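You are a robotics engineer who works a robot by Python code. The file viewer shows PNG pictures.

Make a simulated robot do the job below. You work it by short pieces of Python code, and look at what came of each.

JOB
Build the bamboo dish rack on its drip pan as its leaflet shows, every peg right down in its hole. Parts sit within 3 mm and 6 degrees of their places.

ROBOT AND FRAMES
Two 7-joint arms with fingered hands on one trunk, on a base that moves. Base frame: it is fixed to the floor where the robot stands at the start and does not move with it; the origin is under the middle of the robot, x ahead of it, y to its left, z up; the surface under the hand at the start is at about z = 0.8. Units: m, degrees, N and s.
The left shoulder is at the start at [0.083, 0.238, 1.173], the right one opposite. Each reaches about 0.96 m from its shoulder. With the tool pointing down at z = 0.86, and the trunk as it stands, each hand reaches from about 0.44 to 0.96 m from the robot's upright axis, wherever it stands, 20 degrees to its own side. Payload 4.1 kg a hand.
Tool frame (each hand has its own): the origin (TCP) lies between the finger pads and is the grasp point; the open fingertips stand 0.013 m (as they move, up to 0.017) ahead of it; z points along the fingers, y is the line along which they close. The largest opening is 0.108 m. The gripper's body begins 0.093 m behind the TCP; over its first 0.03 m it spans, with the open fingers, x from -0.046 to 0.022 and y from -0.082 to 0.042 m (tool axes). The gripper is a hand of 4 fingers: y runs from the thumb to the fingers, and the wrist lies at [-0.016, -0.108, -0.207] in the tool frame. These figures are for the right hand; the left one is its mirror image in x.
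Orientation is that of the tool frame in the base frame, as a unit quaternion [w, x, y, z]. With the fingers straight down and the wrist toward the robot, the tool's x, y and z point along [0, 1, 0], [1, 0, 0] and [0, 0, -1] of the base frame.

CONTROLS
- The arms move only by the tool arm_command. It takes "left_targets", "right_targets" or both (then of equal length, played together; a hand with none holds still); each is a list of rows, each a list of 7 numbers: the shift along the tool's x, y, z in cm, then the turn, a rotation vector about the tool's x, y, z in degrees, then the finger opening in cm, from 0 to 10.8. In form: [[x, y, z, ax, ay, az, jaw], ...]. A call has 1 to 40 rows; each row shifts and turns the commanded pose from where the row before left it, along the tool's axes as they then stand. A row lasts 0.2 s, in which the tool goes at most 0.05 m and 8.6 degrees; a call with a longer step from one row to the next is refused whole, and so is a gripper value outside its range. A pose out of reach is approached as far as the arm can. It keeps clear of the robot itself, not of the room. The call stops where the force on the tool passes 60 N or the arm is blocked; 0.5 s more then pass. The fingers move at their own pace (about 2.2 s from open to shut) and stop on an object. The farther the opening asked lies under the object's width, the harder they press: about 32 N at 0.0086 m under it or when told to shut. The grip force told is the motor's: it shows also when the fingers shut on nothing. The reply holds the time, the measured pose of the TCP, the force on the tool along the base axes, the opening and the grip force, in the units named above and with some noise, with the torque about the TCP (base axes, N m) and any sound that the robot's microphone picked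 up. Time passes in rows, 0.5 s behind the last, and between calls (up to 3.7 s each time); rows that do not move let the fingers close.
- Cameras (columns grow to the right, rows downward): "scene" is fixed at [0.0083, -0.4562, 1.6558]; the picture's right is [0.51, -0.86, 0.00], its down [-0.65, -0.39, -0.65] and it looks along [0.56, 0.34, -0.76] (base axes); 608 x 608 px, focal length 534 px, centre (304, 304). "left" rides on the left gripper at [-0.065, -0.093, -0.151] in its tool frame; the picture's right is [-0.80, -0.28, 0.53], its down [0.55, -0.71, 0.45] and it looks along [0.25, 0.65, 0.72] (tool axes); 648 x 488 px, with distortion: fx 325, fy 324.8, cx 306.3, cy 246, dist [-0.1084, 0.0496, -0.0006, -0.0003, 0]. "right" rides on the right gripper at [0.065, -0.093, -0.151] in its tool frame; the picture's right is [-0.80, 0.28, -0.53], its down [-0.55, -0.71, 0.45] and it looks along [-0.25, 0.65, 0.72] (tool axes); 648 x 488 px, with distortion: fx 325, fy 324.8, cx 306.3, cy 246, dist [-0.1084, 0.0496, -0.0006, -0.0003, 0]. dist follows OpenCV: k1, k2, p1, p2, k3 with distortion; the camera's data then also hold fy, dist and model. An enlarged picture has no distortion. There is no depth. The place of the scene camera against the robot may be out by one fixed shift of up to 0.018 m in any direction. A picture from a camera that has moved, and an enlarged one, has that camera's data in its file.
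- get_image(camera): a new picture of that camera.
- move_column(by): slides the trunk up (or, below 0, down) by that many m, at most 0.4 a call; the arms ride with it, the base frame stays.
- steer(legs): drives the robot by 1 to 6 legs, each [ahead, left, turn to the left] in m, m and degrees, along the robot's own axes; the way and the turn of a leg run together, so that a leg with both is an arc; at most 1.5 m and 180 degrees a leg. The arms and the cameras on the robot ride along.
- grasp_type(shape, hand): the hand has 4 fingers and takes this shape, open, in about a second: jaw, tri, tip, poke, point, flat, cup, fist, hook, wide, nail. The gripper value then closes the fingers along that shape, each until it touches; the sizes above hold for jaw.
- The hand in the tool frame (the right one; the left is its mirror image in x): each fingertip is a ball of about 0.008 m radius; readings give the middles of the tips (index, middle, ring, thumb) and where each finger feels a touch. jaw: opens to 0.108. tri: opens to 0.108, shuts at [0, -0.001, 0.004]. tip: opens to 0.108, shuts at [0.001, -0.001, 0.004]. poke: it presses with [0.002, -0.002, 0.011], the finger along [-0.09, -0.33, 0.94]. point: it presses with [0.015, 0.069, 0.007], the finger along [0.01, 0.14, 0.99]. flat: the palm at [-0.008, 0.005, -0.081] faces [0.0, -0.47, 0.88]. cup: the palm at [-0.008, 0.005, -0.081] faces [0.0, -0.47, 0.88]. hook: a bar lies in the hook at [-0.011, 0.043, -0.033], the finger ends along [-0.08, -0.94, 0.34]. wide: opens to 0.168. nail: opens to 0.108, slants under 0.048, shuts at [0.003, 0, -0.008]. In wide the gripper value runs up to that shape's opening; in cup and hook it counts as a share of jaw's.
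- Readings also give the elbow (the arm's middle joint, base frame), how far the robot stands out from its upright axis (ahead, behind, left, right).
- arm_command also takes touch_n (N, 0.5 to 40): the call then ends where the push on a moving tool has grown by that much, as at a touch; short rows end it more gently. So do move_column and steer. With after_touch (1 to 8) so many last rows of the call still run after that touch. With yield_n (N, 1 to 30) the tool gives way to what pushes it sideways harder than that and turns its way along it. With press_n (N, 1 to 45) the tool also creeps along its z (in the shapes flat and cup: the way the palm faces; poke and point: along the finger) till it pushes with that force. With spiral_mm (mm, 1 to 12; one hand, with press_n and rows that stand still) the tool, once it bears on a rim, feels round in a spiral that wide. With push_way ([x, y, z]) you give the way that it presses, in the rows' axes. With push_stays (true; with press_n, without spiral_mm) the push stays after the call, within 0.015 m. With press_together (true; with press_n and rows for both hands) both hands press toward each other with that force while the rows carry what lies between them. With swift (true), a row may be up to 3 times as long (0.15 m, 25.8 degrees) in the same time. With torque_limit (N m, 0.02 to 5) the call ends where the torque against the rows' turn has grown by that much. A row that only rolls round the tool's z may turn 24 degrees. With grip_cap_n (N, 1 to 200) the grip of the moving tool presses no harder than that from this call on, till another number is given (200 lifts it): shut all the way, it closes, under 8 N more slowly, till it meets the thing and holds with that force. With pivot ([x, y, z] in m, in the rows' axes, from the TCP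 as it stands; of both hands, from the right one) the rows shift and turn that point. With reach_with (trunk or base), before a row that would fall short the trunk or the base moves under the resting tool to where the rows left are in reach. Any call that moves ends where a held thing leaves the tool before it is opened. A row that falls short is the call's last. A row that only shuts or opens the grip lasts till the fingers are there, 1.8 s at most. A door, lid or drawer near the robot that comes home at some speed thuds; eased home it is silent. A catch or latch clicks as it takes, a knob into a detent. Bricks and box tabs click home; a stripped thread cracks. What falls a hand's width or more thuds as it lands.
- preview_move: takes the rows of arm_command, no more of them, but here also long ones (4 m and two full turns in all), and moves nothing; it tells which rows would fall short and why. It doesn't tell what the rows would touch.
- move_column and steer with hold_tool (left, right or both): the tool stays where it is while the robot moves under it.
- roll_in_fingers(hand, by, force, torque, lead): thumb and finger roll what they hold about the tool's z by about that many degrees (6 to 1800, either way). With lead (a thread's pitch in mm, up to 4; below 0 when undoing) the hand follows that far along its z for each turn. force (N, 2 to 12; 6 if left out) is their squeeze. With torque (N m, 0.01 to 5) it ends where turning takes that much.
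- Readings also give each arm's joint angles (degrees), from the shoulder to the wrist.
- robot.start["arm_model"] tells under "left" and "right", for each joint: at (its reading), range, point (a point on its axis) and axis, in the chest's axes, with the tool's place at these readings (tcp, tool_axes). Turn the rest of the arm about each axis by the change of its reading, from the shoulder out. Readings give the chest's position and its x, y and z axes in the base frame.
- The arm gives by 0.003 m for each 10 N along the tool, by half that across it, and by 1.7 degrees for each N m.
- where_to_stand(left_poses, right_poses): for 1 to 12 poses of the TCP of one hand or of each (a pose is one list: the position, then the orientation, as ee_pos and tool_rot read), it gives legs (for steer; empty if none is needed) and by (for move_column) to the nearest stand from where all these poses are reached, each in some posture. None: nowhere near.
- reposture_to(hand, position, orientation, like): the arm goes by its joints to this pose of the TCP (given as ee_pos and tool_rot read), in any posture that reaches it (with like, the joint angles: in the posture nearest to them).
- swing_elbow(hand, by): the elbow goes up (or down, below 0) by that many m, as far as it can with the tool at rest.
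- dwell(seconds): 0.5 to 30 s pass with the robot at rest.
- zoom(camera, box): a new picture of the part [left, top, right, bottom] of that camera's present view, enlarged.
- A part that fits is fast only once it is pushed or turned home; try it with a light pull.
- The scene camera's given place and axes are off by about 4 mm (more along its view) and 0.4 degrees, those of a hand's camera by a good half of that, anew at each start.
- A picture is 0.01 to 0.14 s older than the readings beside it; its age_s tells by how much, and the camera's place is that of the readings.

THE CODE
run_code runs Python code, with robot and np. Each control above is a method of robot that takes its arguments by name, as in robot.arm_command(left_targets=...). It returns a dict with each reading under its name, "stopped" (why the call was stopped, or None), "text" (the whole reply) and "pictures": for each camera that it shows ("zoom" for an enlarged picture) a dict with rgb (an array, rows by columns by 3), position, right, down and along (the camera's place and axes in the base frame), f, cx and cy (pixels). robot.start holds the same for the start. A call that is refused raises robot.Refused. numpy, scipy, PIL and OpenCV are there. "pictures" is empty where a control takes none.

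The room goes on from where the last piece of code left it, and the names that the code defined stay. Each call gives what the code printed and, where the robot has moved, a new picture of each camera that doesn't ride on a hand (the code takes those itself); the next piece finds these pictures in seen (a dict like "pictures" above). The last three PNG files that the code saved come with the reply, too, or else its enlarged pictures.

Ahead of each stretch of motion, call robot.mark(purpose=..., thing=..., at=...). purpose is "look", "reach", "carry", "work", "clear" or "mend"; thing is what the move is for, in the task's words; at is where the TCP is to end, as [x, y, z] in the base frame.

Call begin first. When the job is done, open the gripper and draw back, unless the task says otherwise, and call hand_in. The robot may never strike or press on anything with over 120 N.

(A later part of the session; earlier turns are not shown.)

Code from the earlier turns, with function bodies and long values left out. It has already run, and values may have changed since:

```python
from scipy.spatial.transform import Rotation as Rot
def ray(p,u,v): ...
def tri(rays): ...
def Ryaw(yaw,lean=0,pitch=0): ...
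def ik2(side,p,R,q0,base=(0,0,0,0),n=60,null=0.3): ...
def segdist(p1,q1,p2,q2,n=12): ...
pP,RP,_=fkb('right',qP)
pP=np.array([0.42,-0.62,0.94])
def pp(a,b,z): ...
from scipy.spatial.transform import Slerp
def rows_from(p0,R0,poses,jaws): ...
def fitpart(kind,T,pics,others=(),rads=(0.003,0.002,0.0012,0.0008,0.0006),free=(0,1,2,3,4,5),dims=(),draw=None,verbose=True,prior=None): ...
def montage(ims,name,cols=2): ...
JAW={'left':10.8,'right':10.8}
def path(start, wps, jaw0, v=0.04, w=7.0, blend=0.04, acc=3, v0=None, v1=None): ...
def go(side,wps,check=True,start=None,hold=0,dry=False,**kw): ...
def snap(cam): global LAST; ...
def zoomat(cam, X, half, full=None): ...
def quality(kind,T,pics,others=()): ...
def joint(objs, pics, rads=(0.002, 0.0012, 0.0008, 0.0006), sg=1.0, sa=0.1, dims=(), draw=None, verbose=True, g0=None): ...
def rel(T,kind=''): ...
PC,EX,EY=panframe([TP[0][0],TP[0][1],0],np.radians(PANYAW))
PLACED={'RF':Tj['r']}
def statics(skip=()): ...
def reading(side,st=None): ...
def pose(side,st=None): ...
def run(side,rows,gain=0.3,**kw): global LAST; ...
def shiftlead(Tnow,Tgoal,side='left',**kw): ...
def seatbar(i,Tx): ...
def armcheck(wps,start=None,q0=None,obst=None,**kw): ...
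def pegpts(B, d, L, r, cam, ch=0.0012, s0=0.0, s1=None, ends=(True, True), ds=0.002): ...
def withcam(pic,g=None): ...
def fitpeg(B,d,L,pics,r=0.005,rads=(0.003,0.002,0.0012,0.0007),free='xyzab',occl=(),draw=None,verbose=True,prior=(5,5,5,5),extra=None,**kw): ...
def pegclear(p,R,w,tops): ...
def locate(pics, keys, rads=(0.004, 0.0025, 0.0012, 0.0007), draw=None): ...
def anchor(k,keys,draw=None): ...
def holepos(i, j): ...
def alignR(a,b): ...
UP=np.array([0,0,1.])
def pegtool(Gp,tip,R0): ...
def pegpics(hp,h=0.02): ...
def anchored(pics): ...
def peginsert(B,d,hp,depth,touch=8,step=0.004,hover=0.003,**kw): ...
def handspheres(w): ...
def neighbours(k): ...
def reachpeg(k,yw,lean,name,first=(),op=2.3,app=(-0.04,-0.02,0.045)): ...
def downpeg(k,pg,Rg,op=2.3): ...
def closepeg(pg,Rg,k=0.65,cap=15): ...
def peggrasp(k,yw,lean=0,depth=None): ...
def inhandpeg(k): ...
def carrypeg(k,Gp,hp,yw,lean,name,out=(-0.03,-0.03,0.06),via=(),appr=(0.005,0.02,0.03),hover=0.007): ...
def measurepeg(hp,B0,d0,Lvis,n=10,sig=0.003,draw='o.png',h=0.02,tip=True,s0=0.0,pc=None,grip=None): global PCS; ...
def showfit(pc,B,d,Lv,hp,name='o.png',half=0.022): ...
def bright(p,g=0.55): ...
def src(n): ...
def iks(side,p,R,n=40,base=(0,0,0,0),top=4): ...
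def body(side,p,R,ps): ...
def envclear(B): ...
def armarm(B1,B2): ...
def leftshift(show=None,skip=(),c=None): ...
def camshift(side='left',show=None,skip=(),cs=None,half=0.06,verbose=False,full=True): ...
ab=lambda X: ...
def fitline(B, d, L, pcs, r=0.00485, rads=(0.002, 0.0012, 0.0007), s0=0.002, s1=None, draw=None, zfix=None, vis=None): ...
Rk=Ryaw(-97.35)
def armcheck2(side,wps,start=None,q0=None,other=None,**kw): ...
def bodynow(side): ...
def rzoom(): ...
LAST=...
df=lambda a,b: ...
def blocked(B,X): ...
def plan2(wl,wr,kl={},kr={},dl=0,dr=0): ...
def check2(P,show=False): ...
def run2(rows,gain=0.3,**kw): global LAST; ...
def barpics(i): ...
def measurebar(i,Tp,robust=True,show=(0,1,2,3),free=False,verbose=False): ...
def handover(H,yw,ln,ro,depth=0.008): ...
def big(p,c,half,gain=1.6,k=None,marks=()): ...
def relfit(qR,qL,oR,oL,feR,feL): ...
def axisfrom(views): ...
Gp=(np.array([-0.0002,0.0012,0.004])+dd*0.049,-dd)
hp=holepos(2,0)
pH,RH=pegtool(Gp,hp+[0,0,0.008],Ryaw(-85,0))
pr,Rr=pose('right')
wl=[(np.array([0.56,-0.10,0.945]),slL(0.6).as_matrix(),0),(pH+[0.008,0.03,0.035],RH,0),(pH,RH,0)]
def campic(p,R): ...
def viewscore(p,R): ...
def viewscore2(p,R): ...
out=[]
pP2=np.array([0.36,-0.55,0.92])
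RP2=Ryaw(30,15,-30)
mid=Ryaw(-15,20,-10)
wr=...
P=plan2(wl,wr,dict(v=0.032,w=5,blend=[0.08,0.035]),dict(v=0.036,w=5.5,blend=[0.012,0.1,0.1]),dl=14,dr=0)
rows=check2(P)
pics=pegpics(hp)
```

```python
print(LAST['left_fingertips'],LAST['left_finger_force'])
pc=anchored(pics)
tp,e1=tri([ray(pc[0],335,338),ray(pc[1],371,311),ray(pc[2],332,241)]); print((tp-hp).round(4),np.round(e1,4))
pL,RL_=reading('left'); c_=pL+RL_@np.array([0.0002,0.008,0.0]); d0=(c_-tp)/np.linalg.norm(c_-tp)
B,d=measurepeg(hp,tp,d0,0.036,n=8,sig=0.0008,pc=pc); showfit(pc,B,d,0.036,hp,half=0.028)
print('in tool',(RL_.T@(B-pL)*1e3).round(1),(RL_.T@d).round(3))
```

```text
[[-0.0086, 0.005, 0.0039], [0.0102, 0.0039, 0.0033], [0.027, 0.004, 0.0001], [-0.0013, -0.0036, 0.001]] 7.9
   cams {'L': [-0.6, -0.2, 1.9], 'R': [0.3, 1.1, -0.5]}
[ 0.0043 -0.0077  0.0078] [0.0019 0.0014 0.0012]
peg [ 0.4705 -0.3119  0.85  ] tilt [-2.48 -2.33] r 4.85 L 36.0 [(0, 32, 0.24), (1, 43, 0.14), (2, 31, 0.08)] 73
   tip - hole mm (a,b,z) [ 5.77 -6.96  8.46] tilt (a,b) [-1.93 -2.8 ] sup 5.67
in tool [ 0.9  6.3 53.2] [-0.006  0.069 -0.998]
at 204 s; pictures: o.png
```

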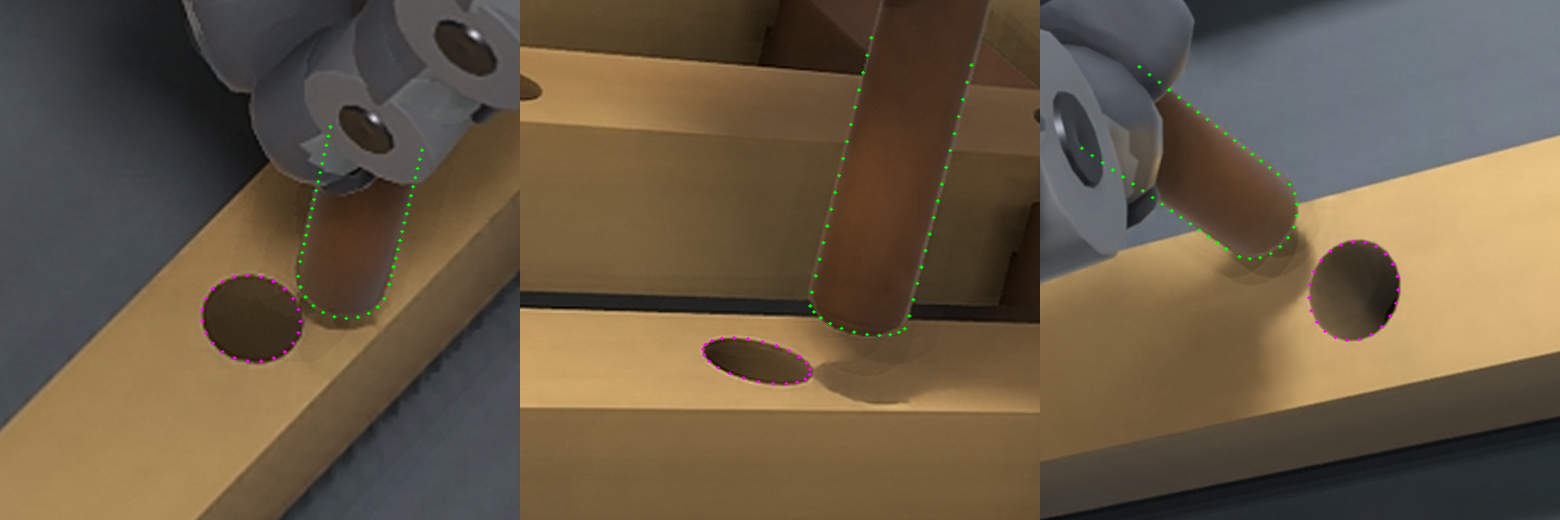

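```python
def pegover(B,d,hp,hover=0.002,n=3,jaw=None,**kw):
    p0,R0=pose('left'); Gp=(R0.T@(B-p0),R0.T@d); p1,R1=pegtool(Gp,hp+[0,0,hover],R0); sl=Slerp([0,1],Rot.from_matrix([R0,R1])); poses=[]
    for k in range(1,n+1):
        s=(1-np.cos(np.pi*k/n))/2; R=sl(s).as_matrix(); tip=B+(hp+[0,0,hover]-B)*np.array([s,s,s*s]); poses.append((tip-R@Gp[0],R))
    return run('left',rows_from(p0,R0,poses,[JAW['left'] if jaw is None else jaw]*n),gain=0,**kw)
r=pegover(B,d,hp,0.0022); print(r['left_fingertips'])
B,d=measurepeg(hp,hp+[0,0,0.0022],UP,0.036,n=8,sig=0.0015); showfit(PCS,B,d,0.036,hp,half=0.028)
```

```text
t 205.0 stop stopped in row 1 (left hand): the held thing left the tool; the commanded pose is now the measured one pos [ 0.4663 -0.3043  0.9027] yaw -85.11 z [ 0.043 -0.026 -0.999] F [-1.0, 0.7, 0.1] T [0.01, 0.0, 0.01] w 0.0 grip 11.0 q [96.1, 10.0, -93.7, 98.7, 63.2, -35.0, 38.8]
    left_touch: [[-0.0049, 0.0074, 0.0], [0.005, 0.0091, -0.0005], -, -]
    left joints allow a turn about the tool's z of: [10.0, -120.0]
    stopped in row 1 (left hand): the held thing left the tool; the commanded pose is now the measured one
   reading-cmd mm [  1.4 -10.3   6.4]
[[-0.0083, 0.0034, 0.0041], [0.0097, 0.0021, 0.0033], [0.0276, 0.002, -0.0001], [-0.0028, -0.0013, 0.0006]]
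   cams {'L': [-0.6, -0.2, 1.8], 'R': [0.3, 1.0, -0.5]}
peg [ 0.4654 -0.3041  0.8402] tilt [-3.77 -2.26] r 4.85 L 36.0 [(0, 28, 0.2), (1, 21, 0.1), (2, 22, 0.21)] 42
   tip - hole mm (a,b,z) [-0.92 -0.42 -1.32] tilt (a,b) [-3.21 -3.  ] sup 5.5
at 205 s; pictures: scene, o.png
```

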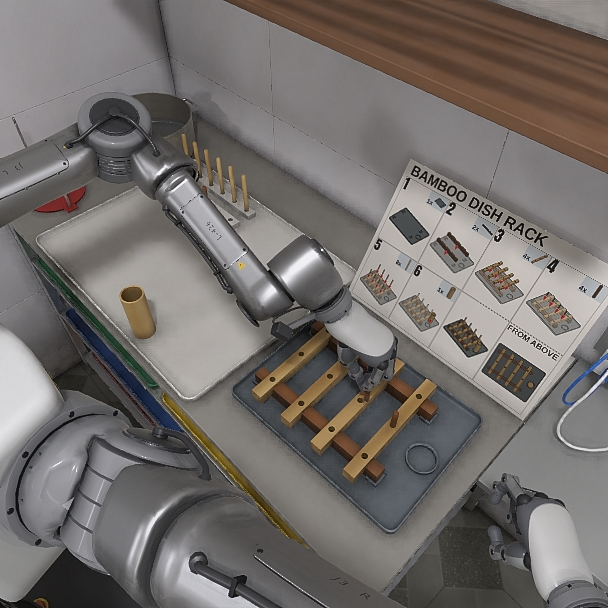

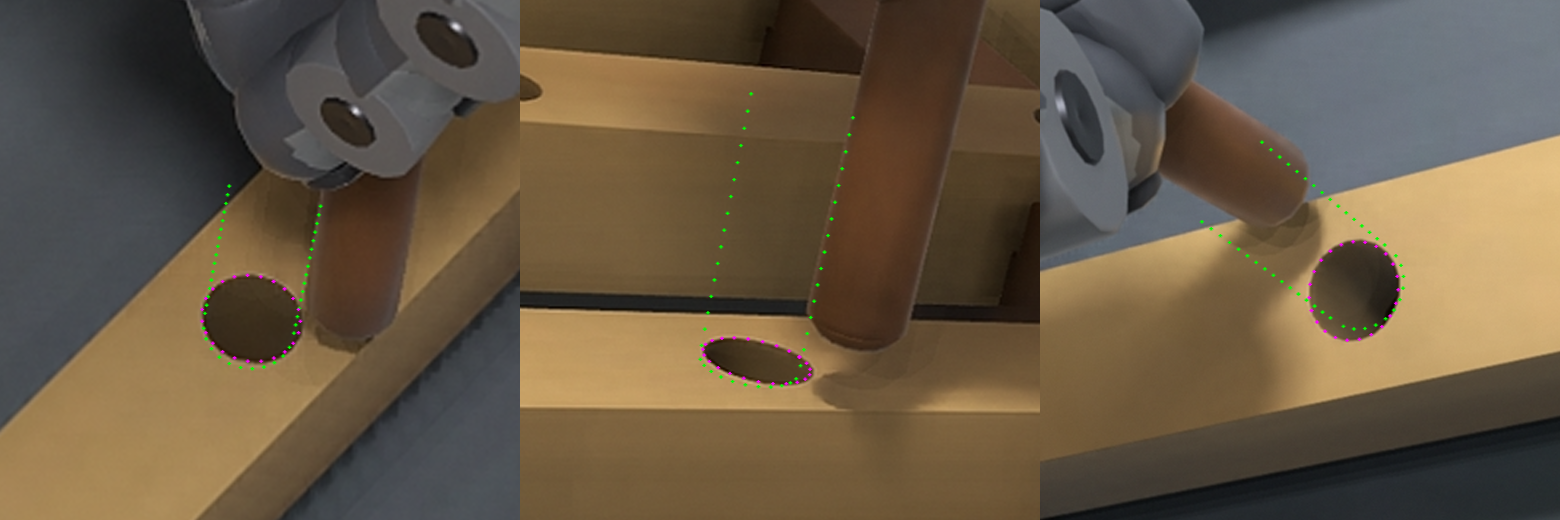

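```python
l_=snap('left'); r_=snap('right'); pL,RL_=reading('left'); c=pL+RL_@[0,0.005,0.005]
ims=[zoomat('right',c,0.02,r_),zoomat('left',c,0.025,l_),zoomat('scene',c,0.02)]
montage([bright(i) for i in ims],'o.png')
pics=pegpics(hp); pc=anchored(pics)
B,d=measurepeg(hp,hp+EX*0.005-EY*0.010+[0,0,0.0085],UP,0.036,n=8,sig=0.0012,pc=pc,draw=None); showfit(pc,B,d,0.036,hp,name='o2.png',half=0.028)
print('in tool',(RL_.T@(B-pL)*1e3).round(1),(RL_.T@d).round(3)); print(LAST['text'])
```

```text
cams {'L': [-0.5, -0.1, 1.8], 'R': [0.2, 1.0, -0.5]}
peg [ 0.4678 -0.3144  0.8499] tilt [0.67 1.09] r 4.85 L 36.0 [(0, 34, 0.19), (1, 43, 0.07), (2, 29, 0.17)] 69
   tip - hole mm (a,b,z) [ 3.62 -9.97  8.42] tilt (a,b) [0.42 1.2 ] sup 5.84
in tool [-1.5  8.6 53. ] [ 0.054  0.012 -0.998]
time: 205.0
left_ee_pos: [0.4663, -0.3043, 0.9027]
left_tool_rot: [0.014, 0.999, 0.043, 0.021]
left_contact_force: [-1.0, 0.7, 0.1]
left_wrist_torque: [0.01, 0.0, 0.01]
left_gripper_width: 0.0
left_finger_force: 11.0
left_shape: jaw
left_fingertips: [[-0.0083, 0.0034, 0.0041], [0.0097, 0.0021, 0.0033], [0.0276, 0.002, -0.0001], [-0.0028, -0.0013, 0.0006]]
left_touch: [[-0.0049, 0.0074, 0.0], [0.005, 0.0091, -0.0005], -, -]
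left_joint angles: [96.1, 10.0, -93.7, 98.7, 63.2, -35.0, 38.8]
left_elbow: [0.4681, 0.1458, 1.2015]
right_ee_pos: [0.357, -0.5504, 0.9167]
right_tool_rot: [0.02, 0.508, 0.813, 0.283]
right_contact_force: [0.2, -0.3, -0.1]
right_wrist_torque: [-0.01, 0.0, 0.0]
right_gripper_width: 0.0265
right_finger_force: 0.1
right_shape: nail
right_fingertips: [[0.0017, 0.0206, -0.0074], [-0.0091, -0.0042, -0.0518], [-0.0269, -0.0066, -0.0602], [0.0, -0.0211, -0.0092]]
right_joint angles: [31.6, 118.5, -86.3, 98.5, -142.5, -55.7, -120.3]
right_elbow: [0.06, -0.5912, 1.3184]
left joints allow a turn about the tool's z of: [10.0, -120.0]
trunk travel left (down, up): [-0.674, 0.266]
robot x, y, heading: [0.0018, 0.0013, -0.1]
stands out: [0.536, 0.289, 0.309, 0.776]
chest position: [0.0034, -0.0045, 1.1672]
chest axes: [[1.0, 0.0, -0.0029], [0.0, 1.0, 0.0032], [0.0029, -0.0032, 1.0]]
stopped in row 1 (left hand): the held thing left the tool; the commanded pose is now the measured one
at 205 s; pictures: o.png, o2.png
```

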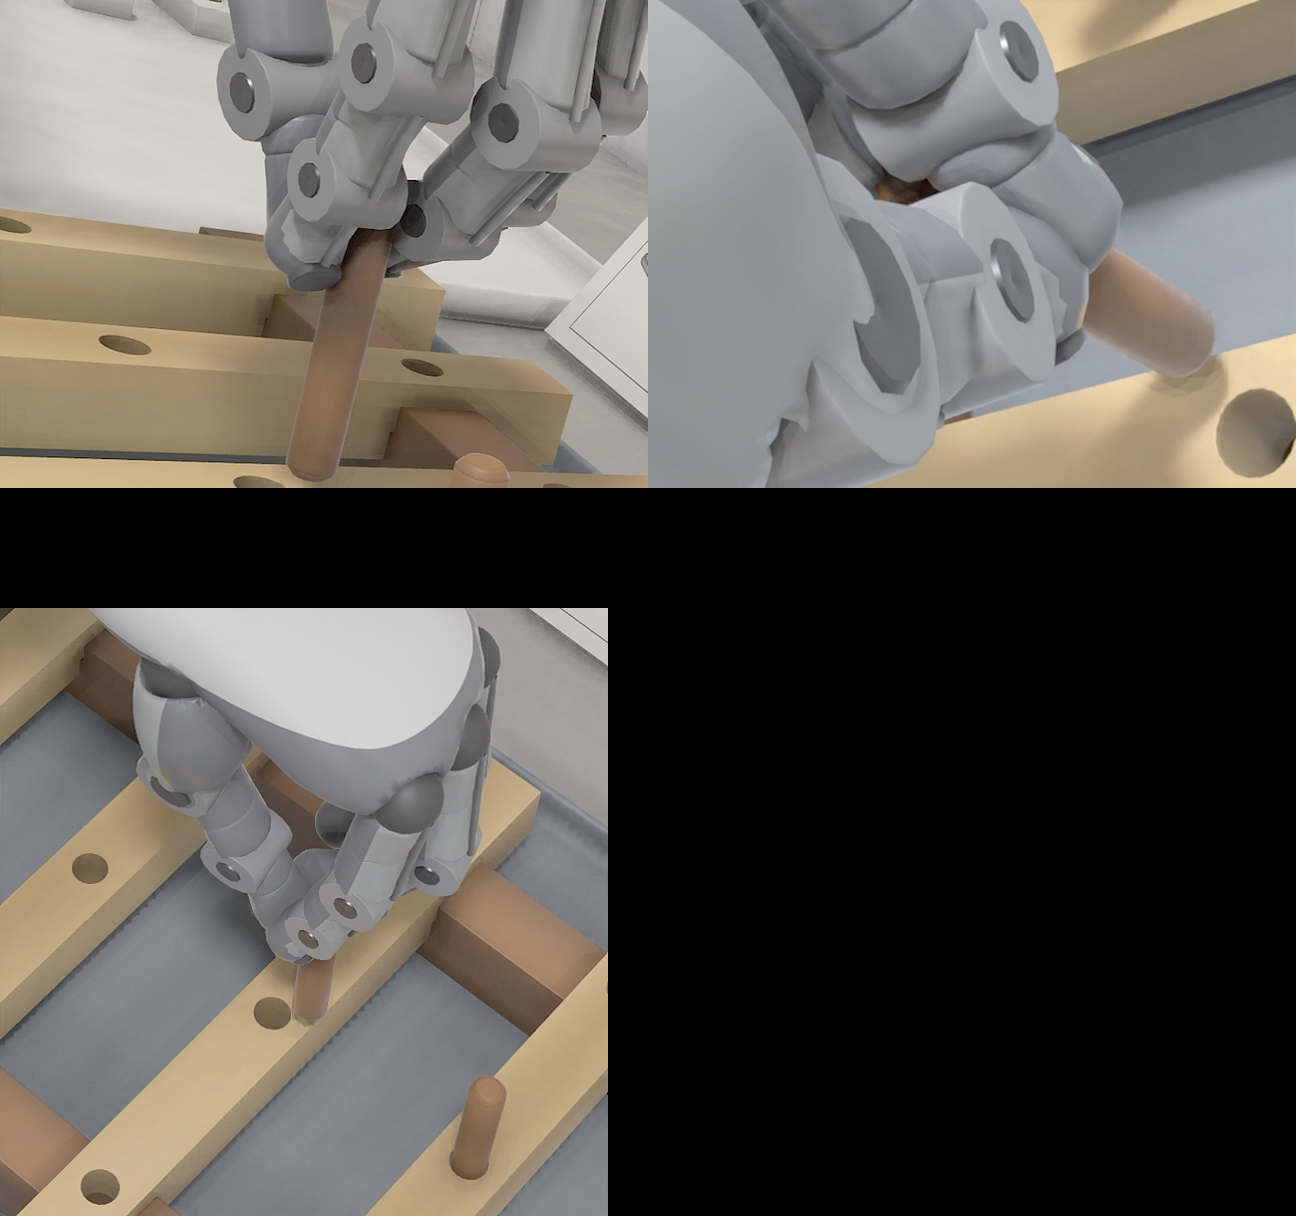

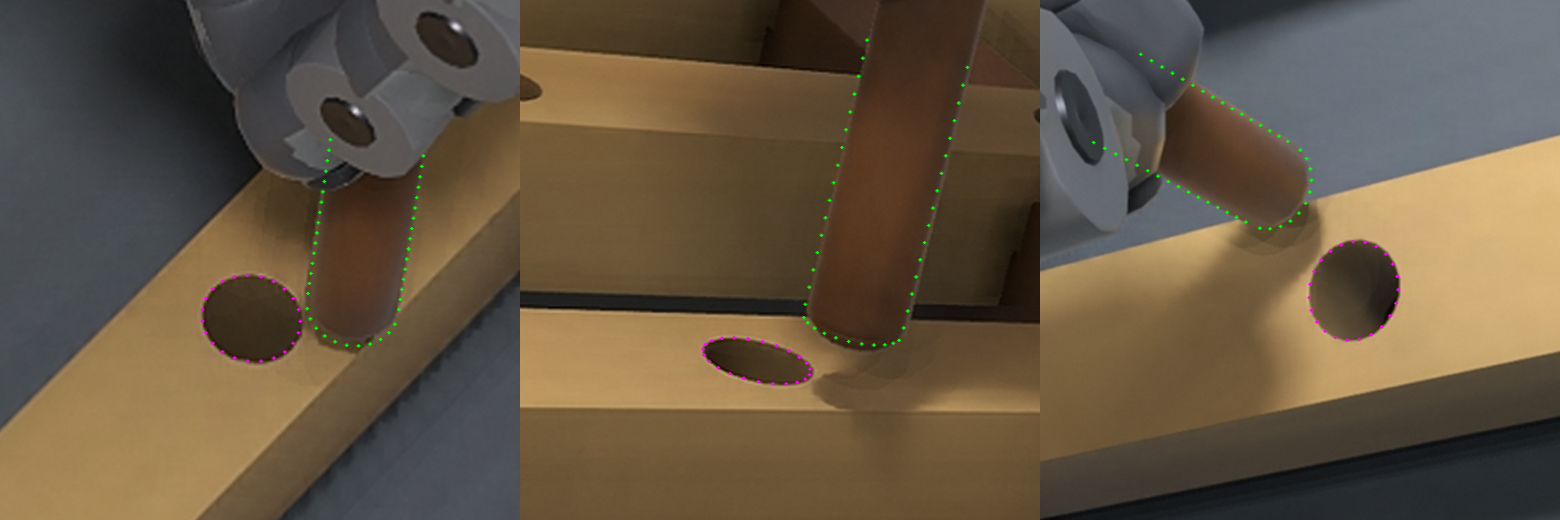

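```python
r=pegover(B,d,hp,0.0025); print(r['left_fingertips'])
B0=hp+[0,0,0.0025] if r['stopped'] is None else B
B,d=measurepeg(hp,B0,UP,0.036,n=8,sig=0.0018); showfit(PCS,B,d,0.036,hp,half=0.028)
```

```text
t 206.9 stop None pos [ 0.4634 -0.291   0.8969] yaw -84.86 z [ 0.056 -0.009 -0.998] F [0.7, -0.2, 0.4] T [0.02, 0.03, 0.0] w 0.0 grip 8.4 q [95.5, 11.0, -94.3, 100.6, 61.1, -36.2, 39.9]
    left_touch: [-, [0.0049, 0.0076, 0.0], -, -]
    left joints allow a turn about the tool's z of: [10.0, -130.0]
   reading-cmd mm [-0.8  3.8 -0. ]
[[-0.0092, 0.0027, 0.004], [0.0097, 0.0021, 0.0033], [0.0269, -0.0001, 0.0002], [-0.0017, -0.0019, 0.0023]]
   cams {'L': [0.4, -0.6, 2.2], 'R': [0.3, 1.1, -0.5]}
peg [ 0.4656 -0.3047  0.8404] tilt [0.42 3.35] r 4.85 L 36.0 [(0, 41, 0.13), (1, 43, 0.17), (2, 30, 0.1)] 76
   tip - hole mm (a,b,z) [-0.56 -0.94 -1.15] tilt (a,b) [-0.29  3.36] sup 6.77
at 207 s; pictures: scene, o.png
```

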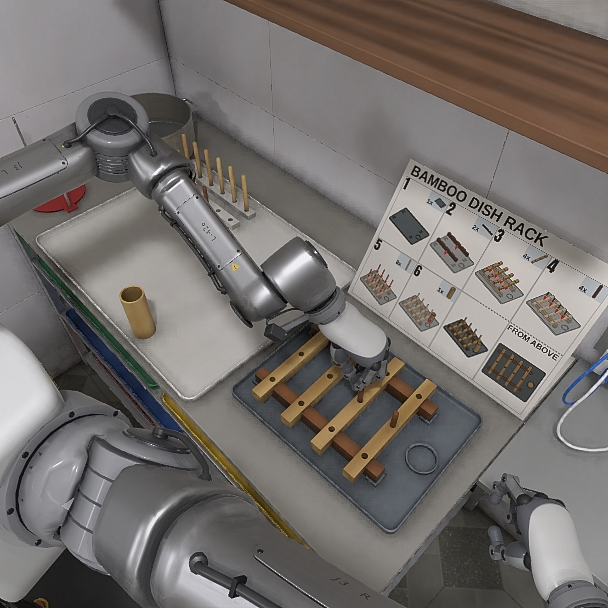

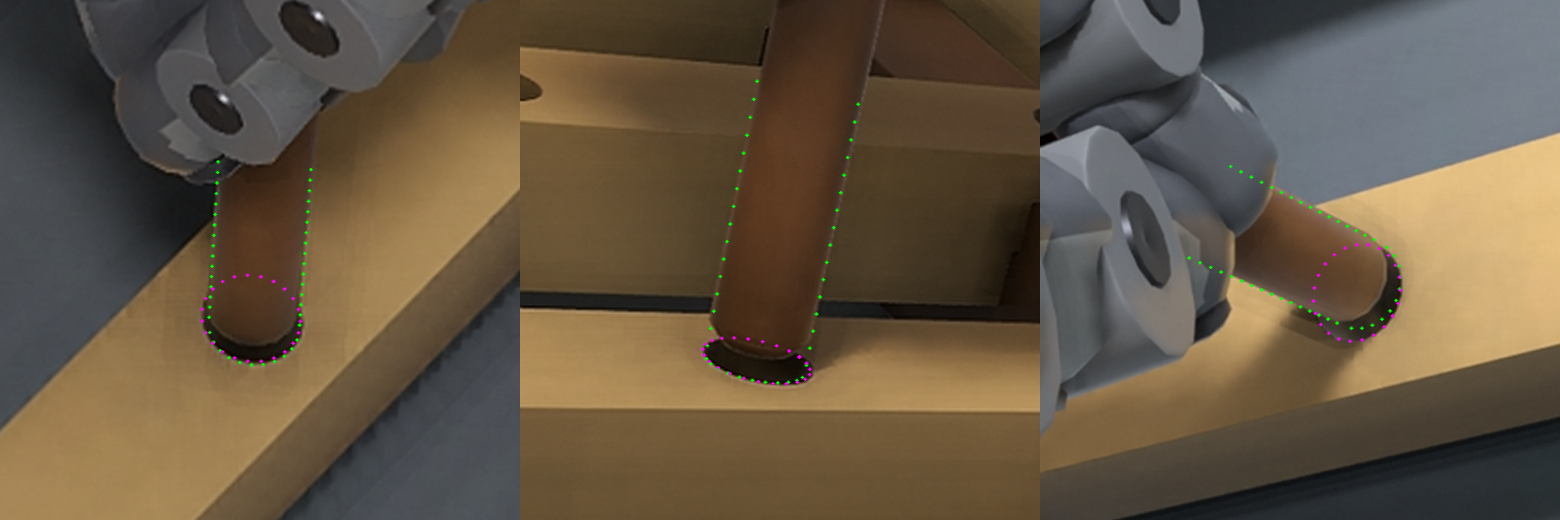

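```python
p0,R0=pose('left')
st=[(0.55,0.75,-1.0),(0.55,0.75,-4.0),(0.55,0.3,-8.0),(0.55,-0.5,-12.5),(0.55,-1.3,-17.0),(0.55,-1.6,-20.3)]
poses=[(p0+(EX*a+EY*b+UP*z)*1e-3,R0) for a,b,z in st]
r=run('left',rows_from(p0,R0,poses,[0]*len(poses)),gain=0,touch_n=5); print(r['left_fingertips'])
montage(pegpics(hp)[:3],'o.png')
```

```text
t 208.6 stop None pos [ 0.465  -0.2928  0.8758] yaw -84.86 z [ 0.056 -0.009 -0.998] F [-0.1, 0.3, 0.2] T [-0.03, 0.0, 0.02] w 0.0 grip 8.2 q [93.4, 9.8, -95.2, 99.0, 59.1, -35.8, 39.9]
    left_touch: [-, [0.0044, 0.0078, 0.0003], -, -]
    left joints allow a turn about the tool's z of: [10.0, -120.0]
   reading-cmd mm [ 0.6  3.7 -0.8]
[[-0.0092, 0.0027, 0.004], [0.0097, 0.0021, 0.0033], [0.0269, -0.0001, 0.0002], [-0.0017, -0.0019, 0.0023]]
at 209 s; pictures: scene, o.png
```

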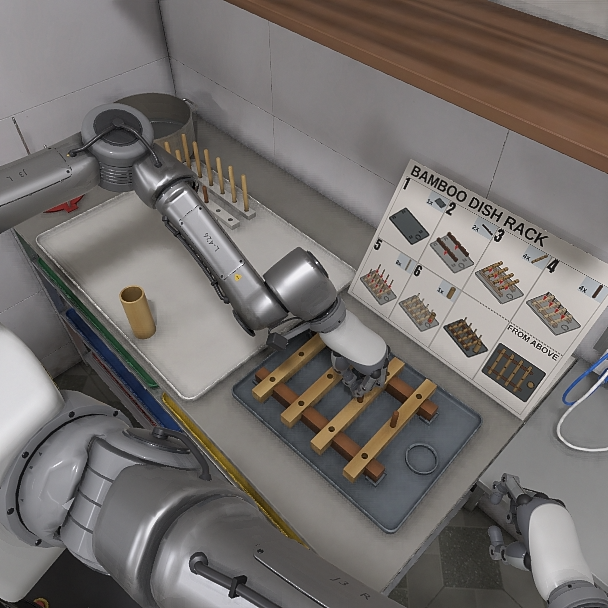

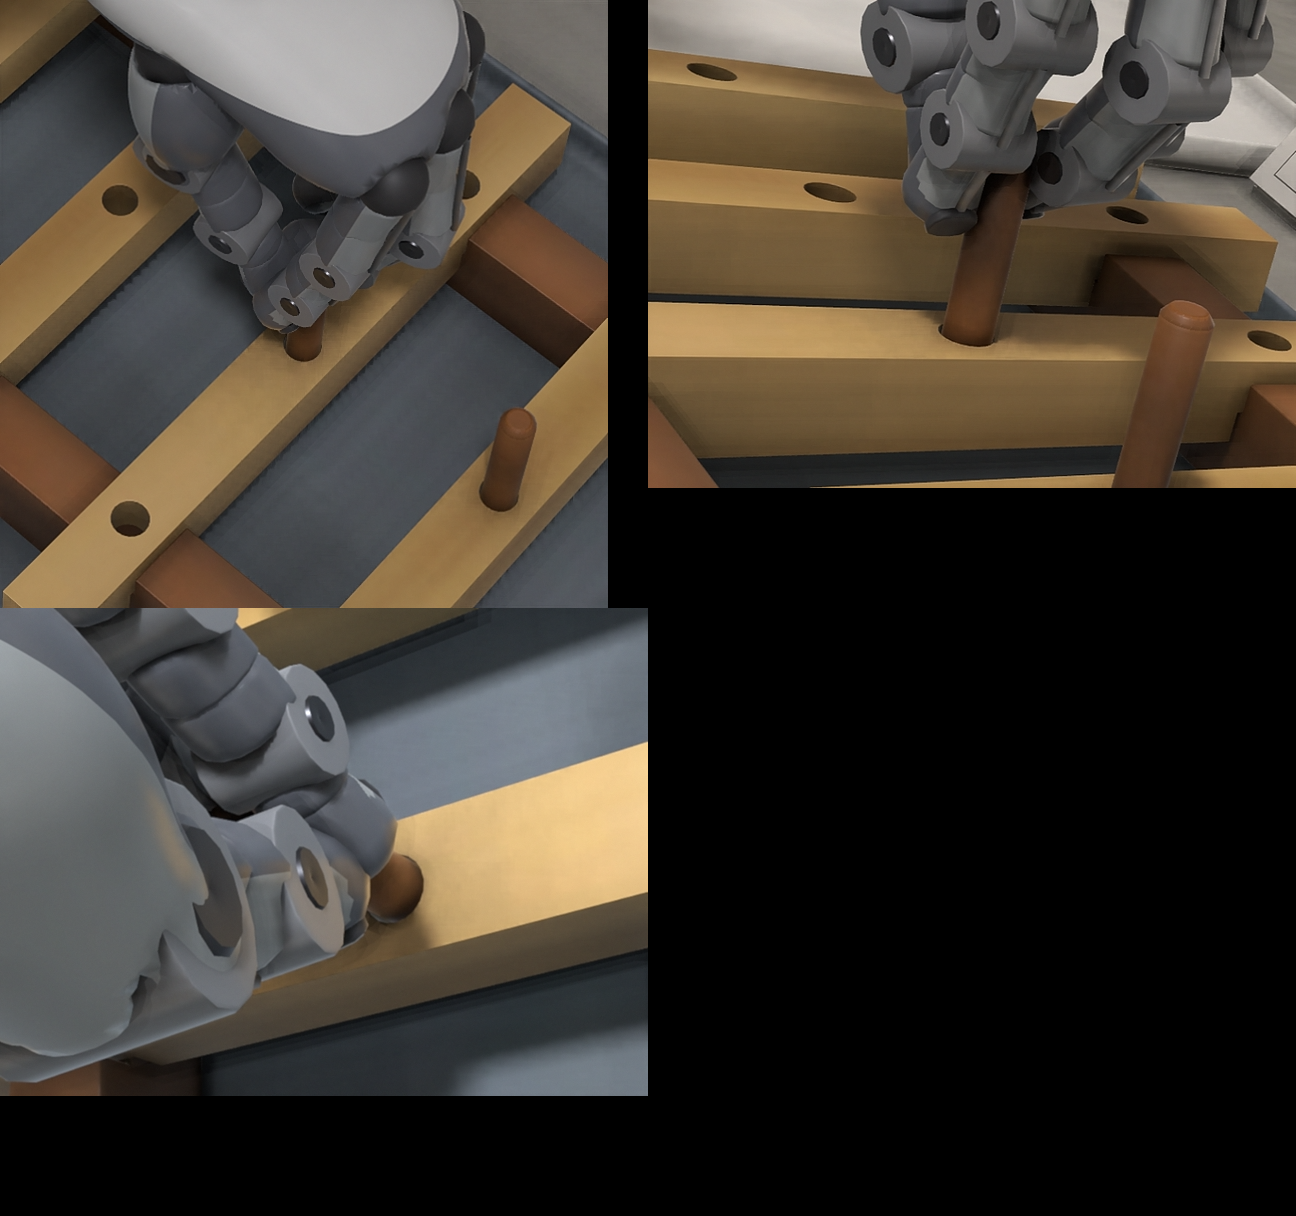

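```python
robot.mark(purpose='clear',thing='second short dark peg',at=(pose('left')[0]+[0,0,0.04]).tolist())
r=run('left',[[0,0,0,0,0,0,3.2]],gain=0); print(r['left_fingertips'])
def pegtop(i,j,Lv,draw='o.png',pc=None,s0=0.002):
    hp=holepos(i,j)
    if pc is None:
        l=snap('left'); r=snap('right'); c=hp+[0,0,Lv/2]; h=0.012+Lv*0.5
        pc=anchored([zoomat('scene',c,h),zoomat('right',c,h,r),zoomat('left',c,h,l),zoomat('right',hp,0.11,r),zoomat('left',hp,0.09,l)])
    B,d,L,_,sc=fitpeg(hp,UP,Lv,pc,r=0.00485,free='xyabL',ends=(False,True),s0=s0,prior=(0.5,0.5,1,3),draw=draw,rads=(0.003,0.002,0.0012,0.0007))
    return B+d*L,L
top,L=pegtop(2,0,0.041)
```

```text
t 209.9 stop None pos [ 0.4631 -0.2938  0.8766] yaw -84.86 z [ 0.056 -0.009 -0.998] F [-2.0, 1.0, 0.6] T [0.0, 0.02, -0.08] w 0.0365 grip 0.0 q [93.4, 9.8, -95.2, 99.2, 59.0, -35.8, 40.0]
    left_mean force: [-1.11, 0.52, 0.22]
    left_touch: [[-0.0033, 0.0299, 0.0036], [0.0047, 0.0317, -0.0002], -, -]
    right_mean force: [-0.04, 0.0, -0.34]
    left joints allow a turn about the tool's z of: [10.0, -120.0]
   reading-cmd mm [-1.3  2.7 -0. ]
[[-0.0085, 0.0275, 0.0039], [0.0102, 0.0266, 0.0042], [0.0269, 0.0239, 0.0], [0.0018, -0.0254, 0.0033]]
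   cams {'L': [0.6, -1.4, 2.4], 'R': [0.2, 1.2, -0.2]}
peg [ 0.465  -0.3052  0.8415] tilt [1.8  3.53] r 4.85 L 43.0 [(0, 18, 0.34), (1, 19, 0.14), (2, 29, 0.49)] 26
at 210 s; pictures: scene, o.png
```

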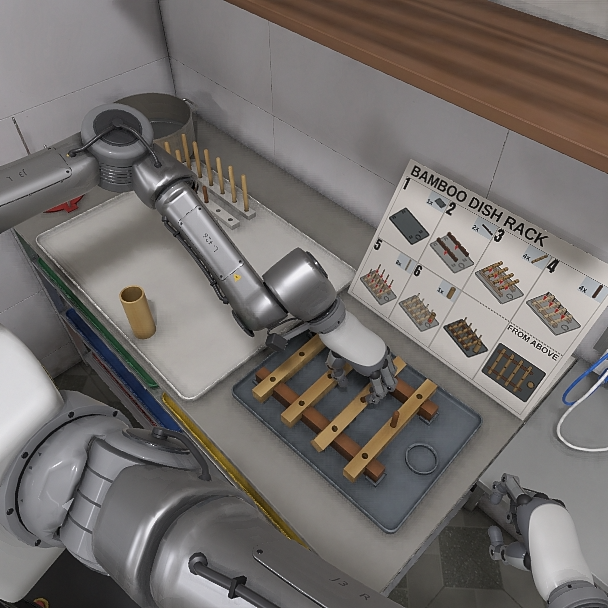

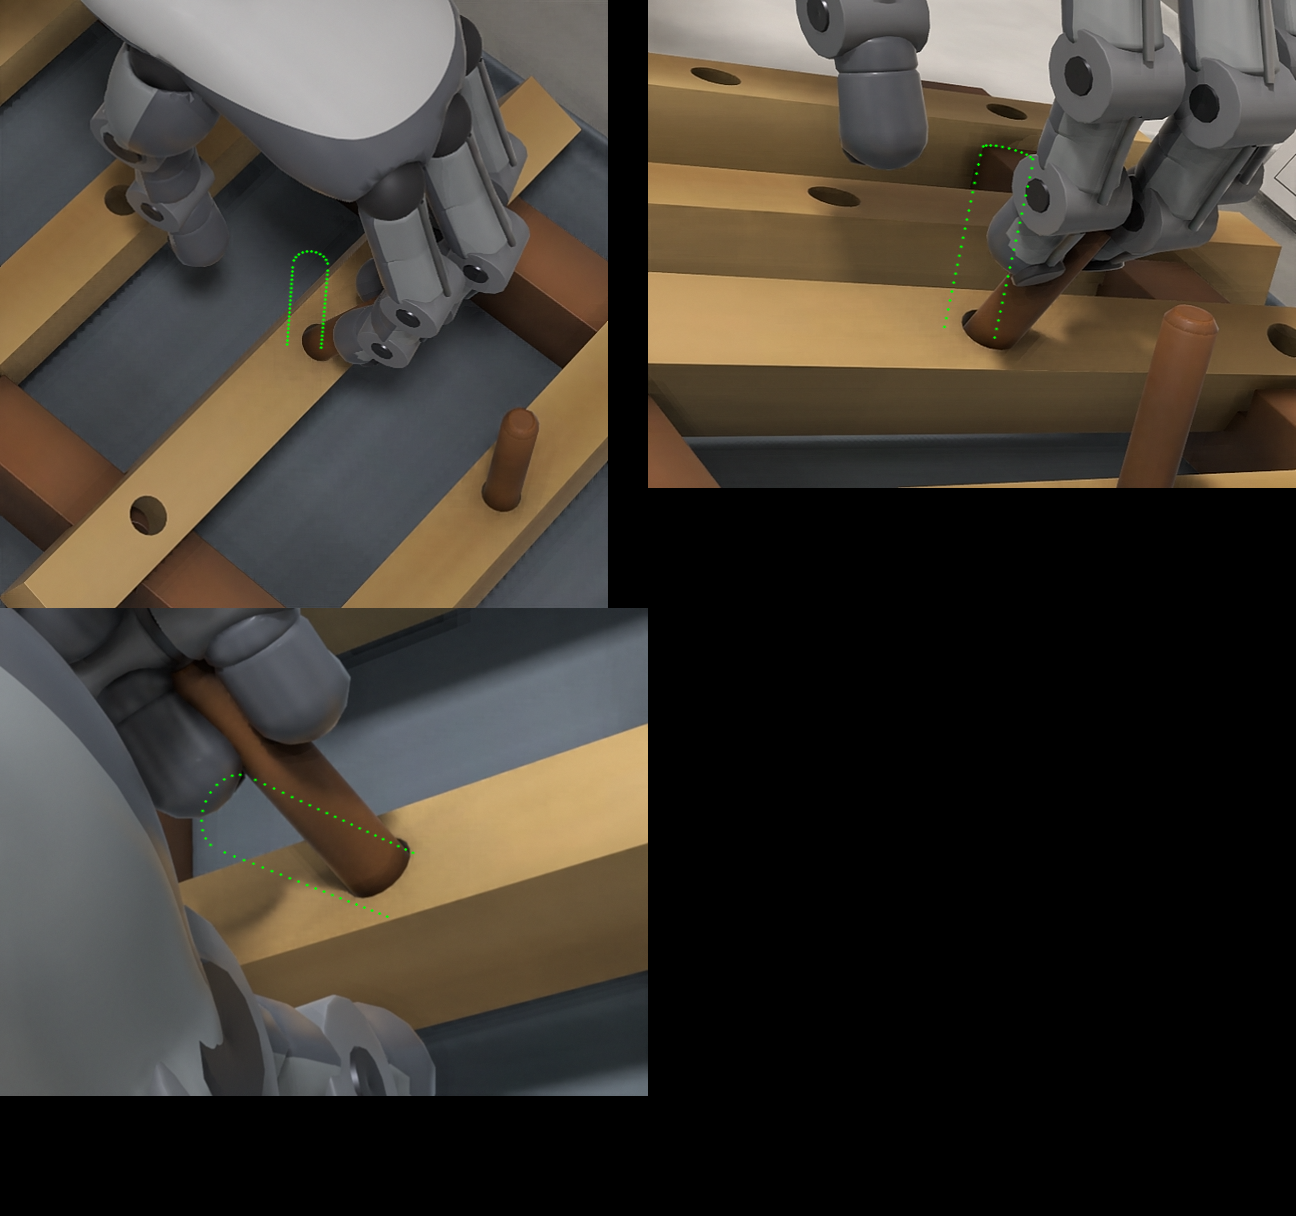

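```python
X2old=PLACED.pop('X2'); l=snap('left'); r_=snap('right')
pics=[zoomat('scene',pp(-0.075,-0.035,0.83),0.04),zoomat('scene',pp(0.06,-0.035,0.83),0.05),zoomat('right',pp(-0.075,-0.035,0.83),0.045,r_),zoomat('right',pp(0.07,-0.035,0.83),0.05,r_),zoomat('left',pp(-0.07,-0.035,0.83),0.05,l),zoomat('left',pp(0.08,-0.035,0.83),0.05,l)]
best=None
for ro in (14,18,22,26):
    T0=(X2old[0]+[0,0,0.004]+EY*0.003,Rot.from_rotvec(EX*np.radians(ro)).as_matrix()@X2old[1])
    Ti=fitpart('bar',T0,pics,[('rail',PLACED['RF']),('rail',PLACED['RN'])],verbose=False); s=quality('bar',Ti,pics,[('rail',PLACED['RF']),('rail',PLACED['RN'])]); print(ro,round(s),rel(Ti))
    if best is None or s>best[0]: best=(s,Ti)
o=statics(); o['x']=['bar',best[1],range(6)]
for k in PLACED: o[k][2]=(0,1,2,5) if k[0]=='R' else (0,1,5)
Tj,gp,_=joint(o,pics+[zoomat('scene',pp(0,0,0.82),0.16),zoomat('right',pp(0,0,0.82),0.16,r_)],rads=(0.002,0.0012,0.0008,0.0006),verbose=False)
for k in Tj: print(k,rel(Tj[k]))
montage([bright(p) for p in pics],'o.png')
```

```text
14 607 a 1.89 b -30.75 z 825.32 | yaw 0.18 pitch 0.22 roll 22.84
18 603 a 1.47 b -33.08 z 824.49 | yaw 0.38 pitch 0.88 roll 16.23
22 596 a 1.51 b -33.10 z 824.45 | yaw 0.37 pitch 0.82 roll 16.22
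26 531 a 2.08 b -32.20 z 824.26 | yaw 0.19 pitch 0.21 roll 18.42
pan a 0.00 b 0.00 z 814.17 | yaw -0.00 pitch 0.00 roll 0.00
RF a 75.79 b -0.38 z 806.33 | yaw 89.97 pitch 0.00 roll 0.00
RN a -74.20 b -0.01 z 806.11 | yaw 90.01 pitch 0.00 roll 0.00
X3 a 1.17 b -104.99 z 819.70 | yaw 0.03 pitch 0.00 roll 0.00
X0 a 1.14 b 105.40 z 819.70 | yaw 0.08 pitch 0.00 roll 0.00
X1 a 1.18 b 35.07 z 819.70 | yaw 0.27 pitch 0.00 roll 0.00
x a 1.18 b -30.86 z 825.70 | yaw 0.41 pitch 0.98 roll 22.72
at 210 s; pictures: o.png
```

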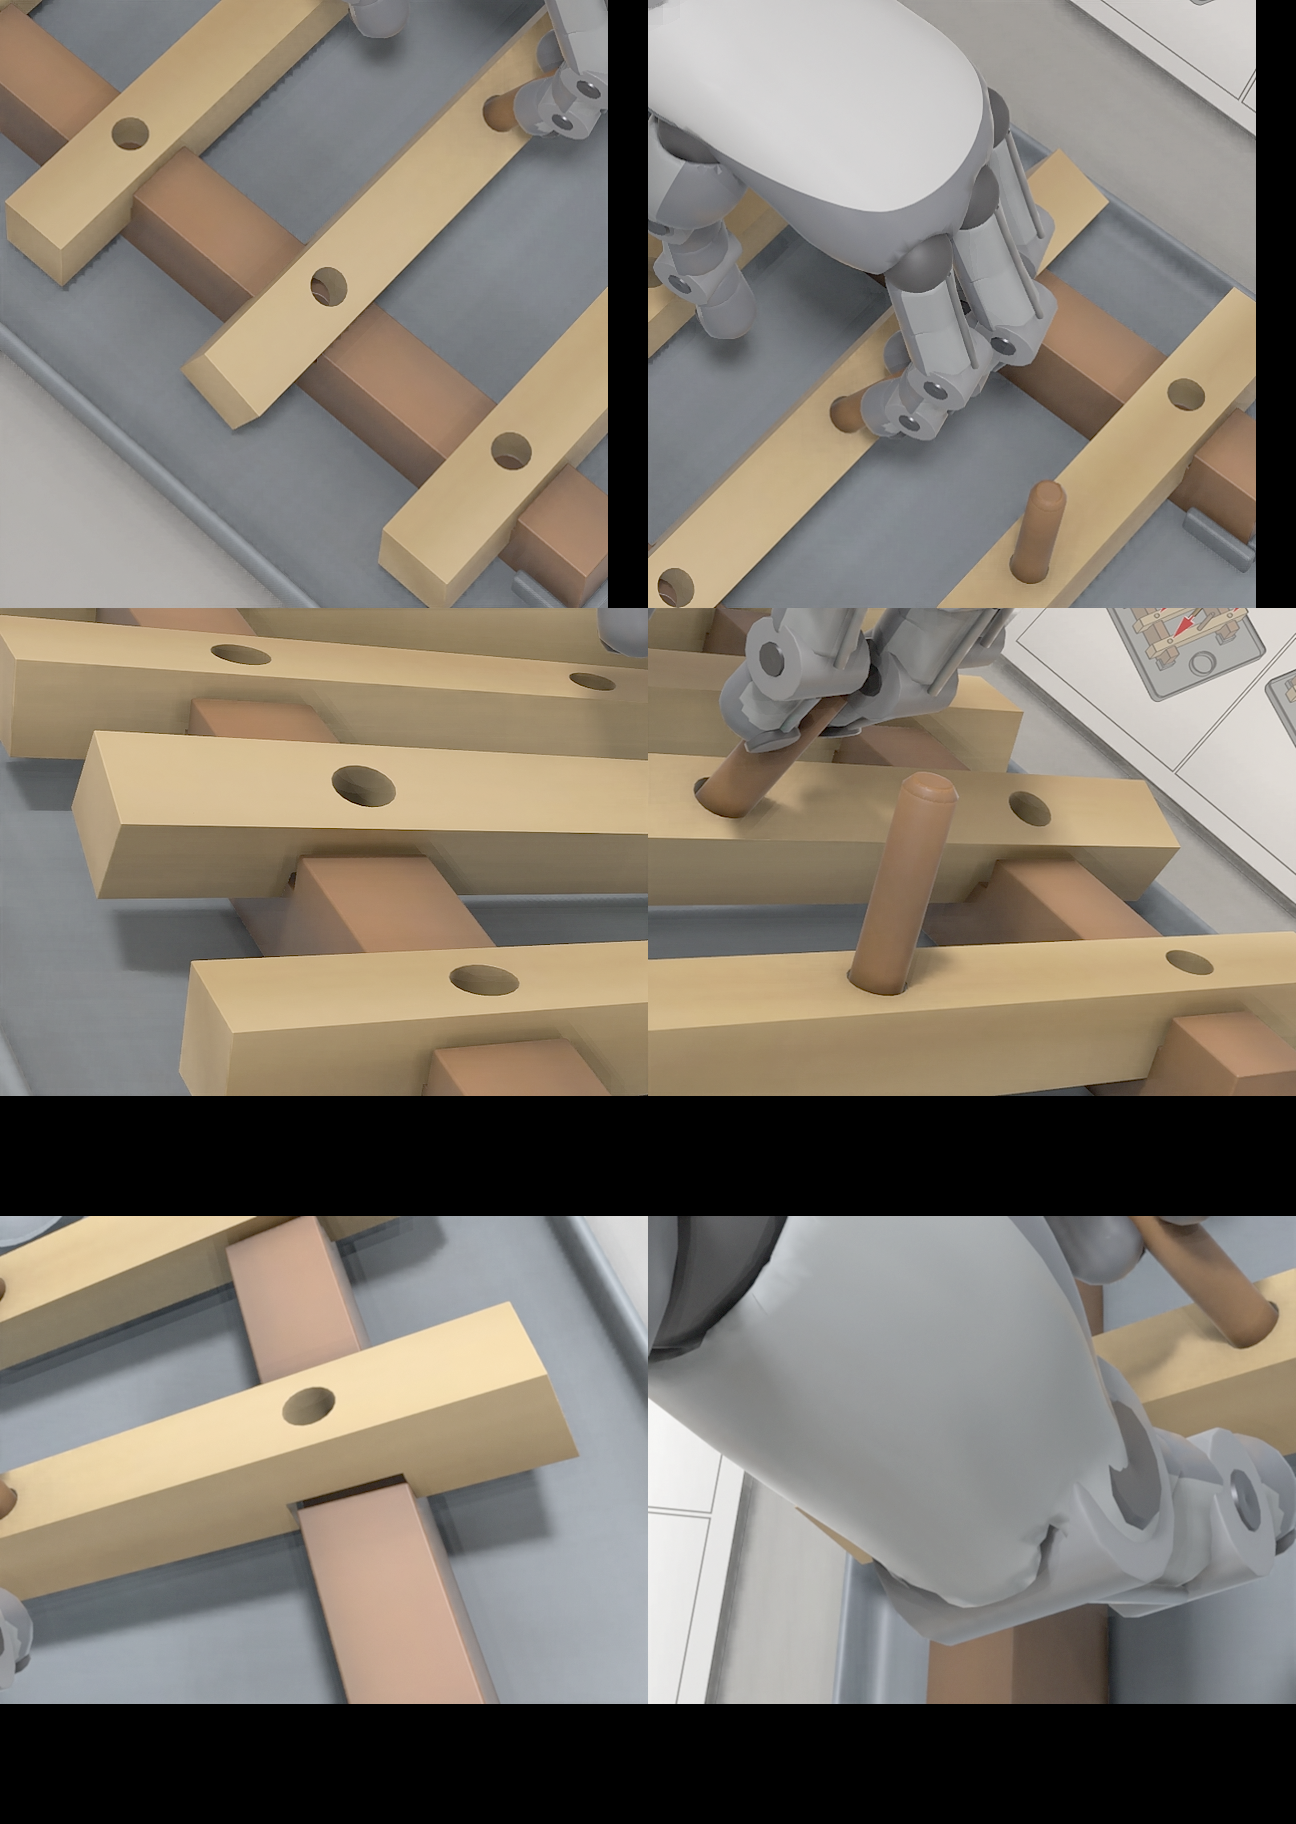

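```python
p0,R0=pose('left'); tot=R0@np.array([-0.0005,-0.0225,0]); tot[2]=0
robot.mark(purpose='mend',thing='third crossbar, rolled by its stuck peg',at=(p0+tot).tolist())
poses=[(p0+tot*s+[0,0,z*1e-3],R0) for s,z in ((0.06,0.4),(0.16,0.9),(0.28,1.3),(0.42,1.3),(0.58,0.9),(0.74,0.2),(0.89,-0.6),(1,-1.2))]
r=run('left',rows_from(p0,R0,poses,[3.2]*len(poses)),gain=0,touch_n=5); print(r['left_fingertips'])
def barfit(T0s,i=2,show=(0,2,3,4)):
    b=(1.5-i)*0.07; l=snap('left'); r_=snap('right')
    pics=[zoomat('scene',pp(-0.06,b,0.83),0.05),zoomat('scene',pp(0.06,b,0.83),0.05),zoomat('right',pp(-0.06,b,0.84),0.05,r_),zoomat('right',pp(0.04,b,0.85),0.055,r_),zoomat('left',pp(-0.04,b,0.84),0.06,l),zoomat('left',pp(0.08,b,0.83),0.05,l)]
    best=None; oth=[('rail',PLACED['RF']),('rail',PLACED['RN'])]
    for T0 in T0s:
        Ti=fitpart('bar',T0,pics,oth,verbose=False); s=quality('bar',Ti,pics,oth); print(round(s),rel(Ti))
        if best is None or s>best[0]: best=(s,Ti)
    montage([pics[k] for k in show],'o.png'); return best[1]
T2=barfit([(X2old[0]+[0,0,z*1e-3],Rot.from_rotvec(EX*np.radians(ro)).as_matrix()@X2old[1]) for ro,z in ((0,0),(5,2),(12,4),(0,7))])
```

```text
t 212.0 stop None pos [ 0.4626 -0.27    0.8754] yaw -84.75 z [ 0.057 -0.011 -0.998] F [0.1, -0.7, 0.3] T [-0.01, 0.01, 0.01] w 0.0311 grip 0.1 q [91.9, 12.8, -95.4, 103.0, 56.2, -36.6, 41.2]
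    left_touch: [[-0.0053, 0.0262, 0.0054], [0.0049, 0.028, 0.0061], -, -]
    left joints allow a turn about the tool's z of: [10.0, -140.0]
   reading-cmd mm [ 0.6  4.1 -0. ]
[[-0.0091, 0.0212, 0.0043], [0.0107, 0.0241, 0.0039], [0.0269, 0.0239, 0.0], [0.0018, -0.0254, 0.0033]]
918 a 0.72 b -34.47 z 820.94 | yaw 0.01 pitch 0.05 roll -1.30
917 a 0.73 b -34.47 z 820.94 | yaw 0.01 pitch 0.05 roll -1.30
394 a 0.03 b -34.58 z 822.82 | yaw 0.16 pitch 0.23 roll 9.07
605 a -1.99 b -35.99 z 826.07 | yaw 0.22 pitch 0.65 roll -1.18
at 212 s; pictures: scene, o.png
```

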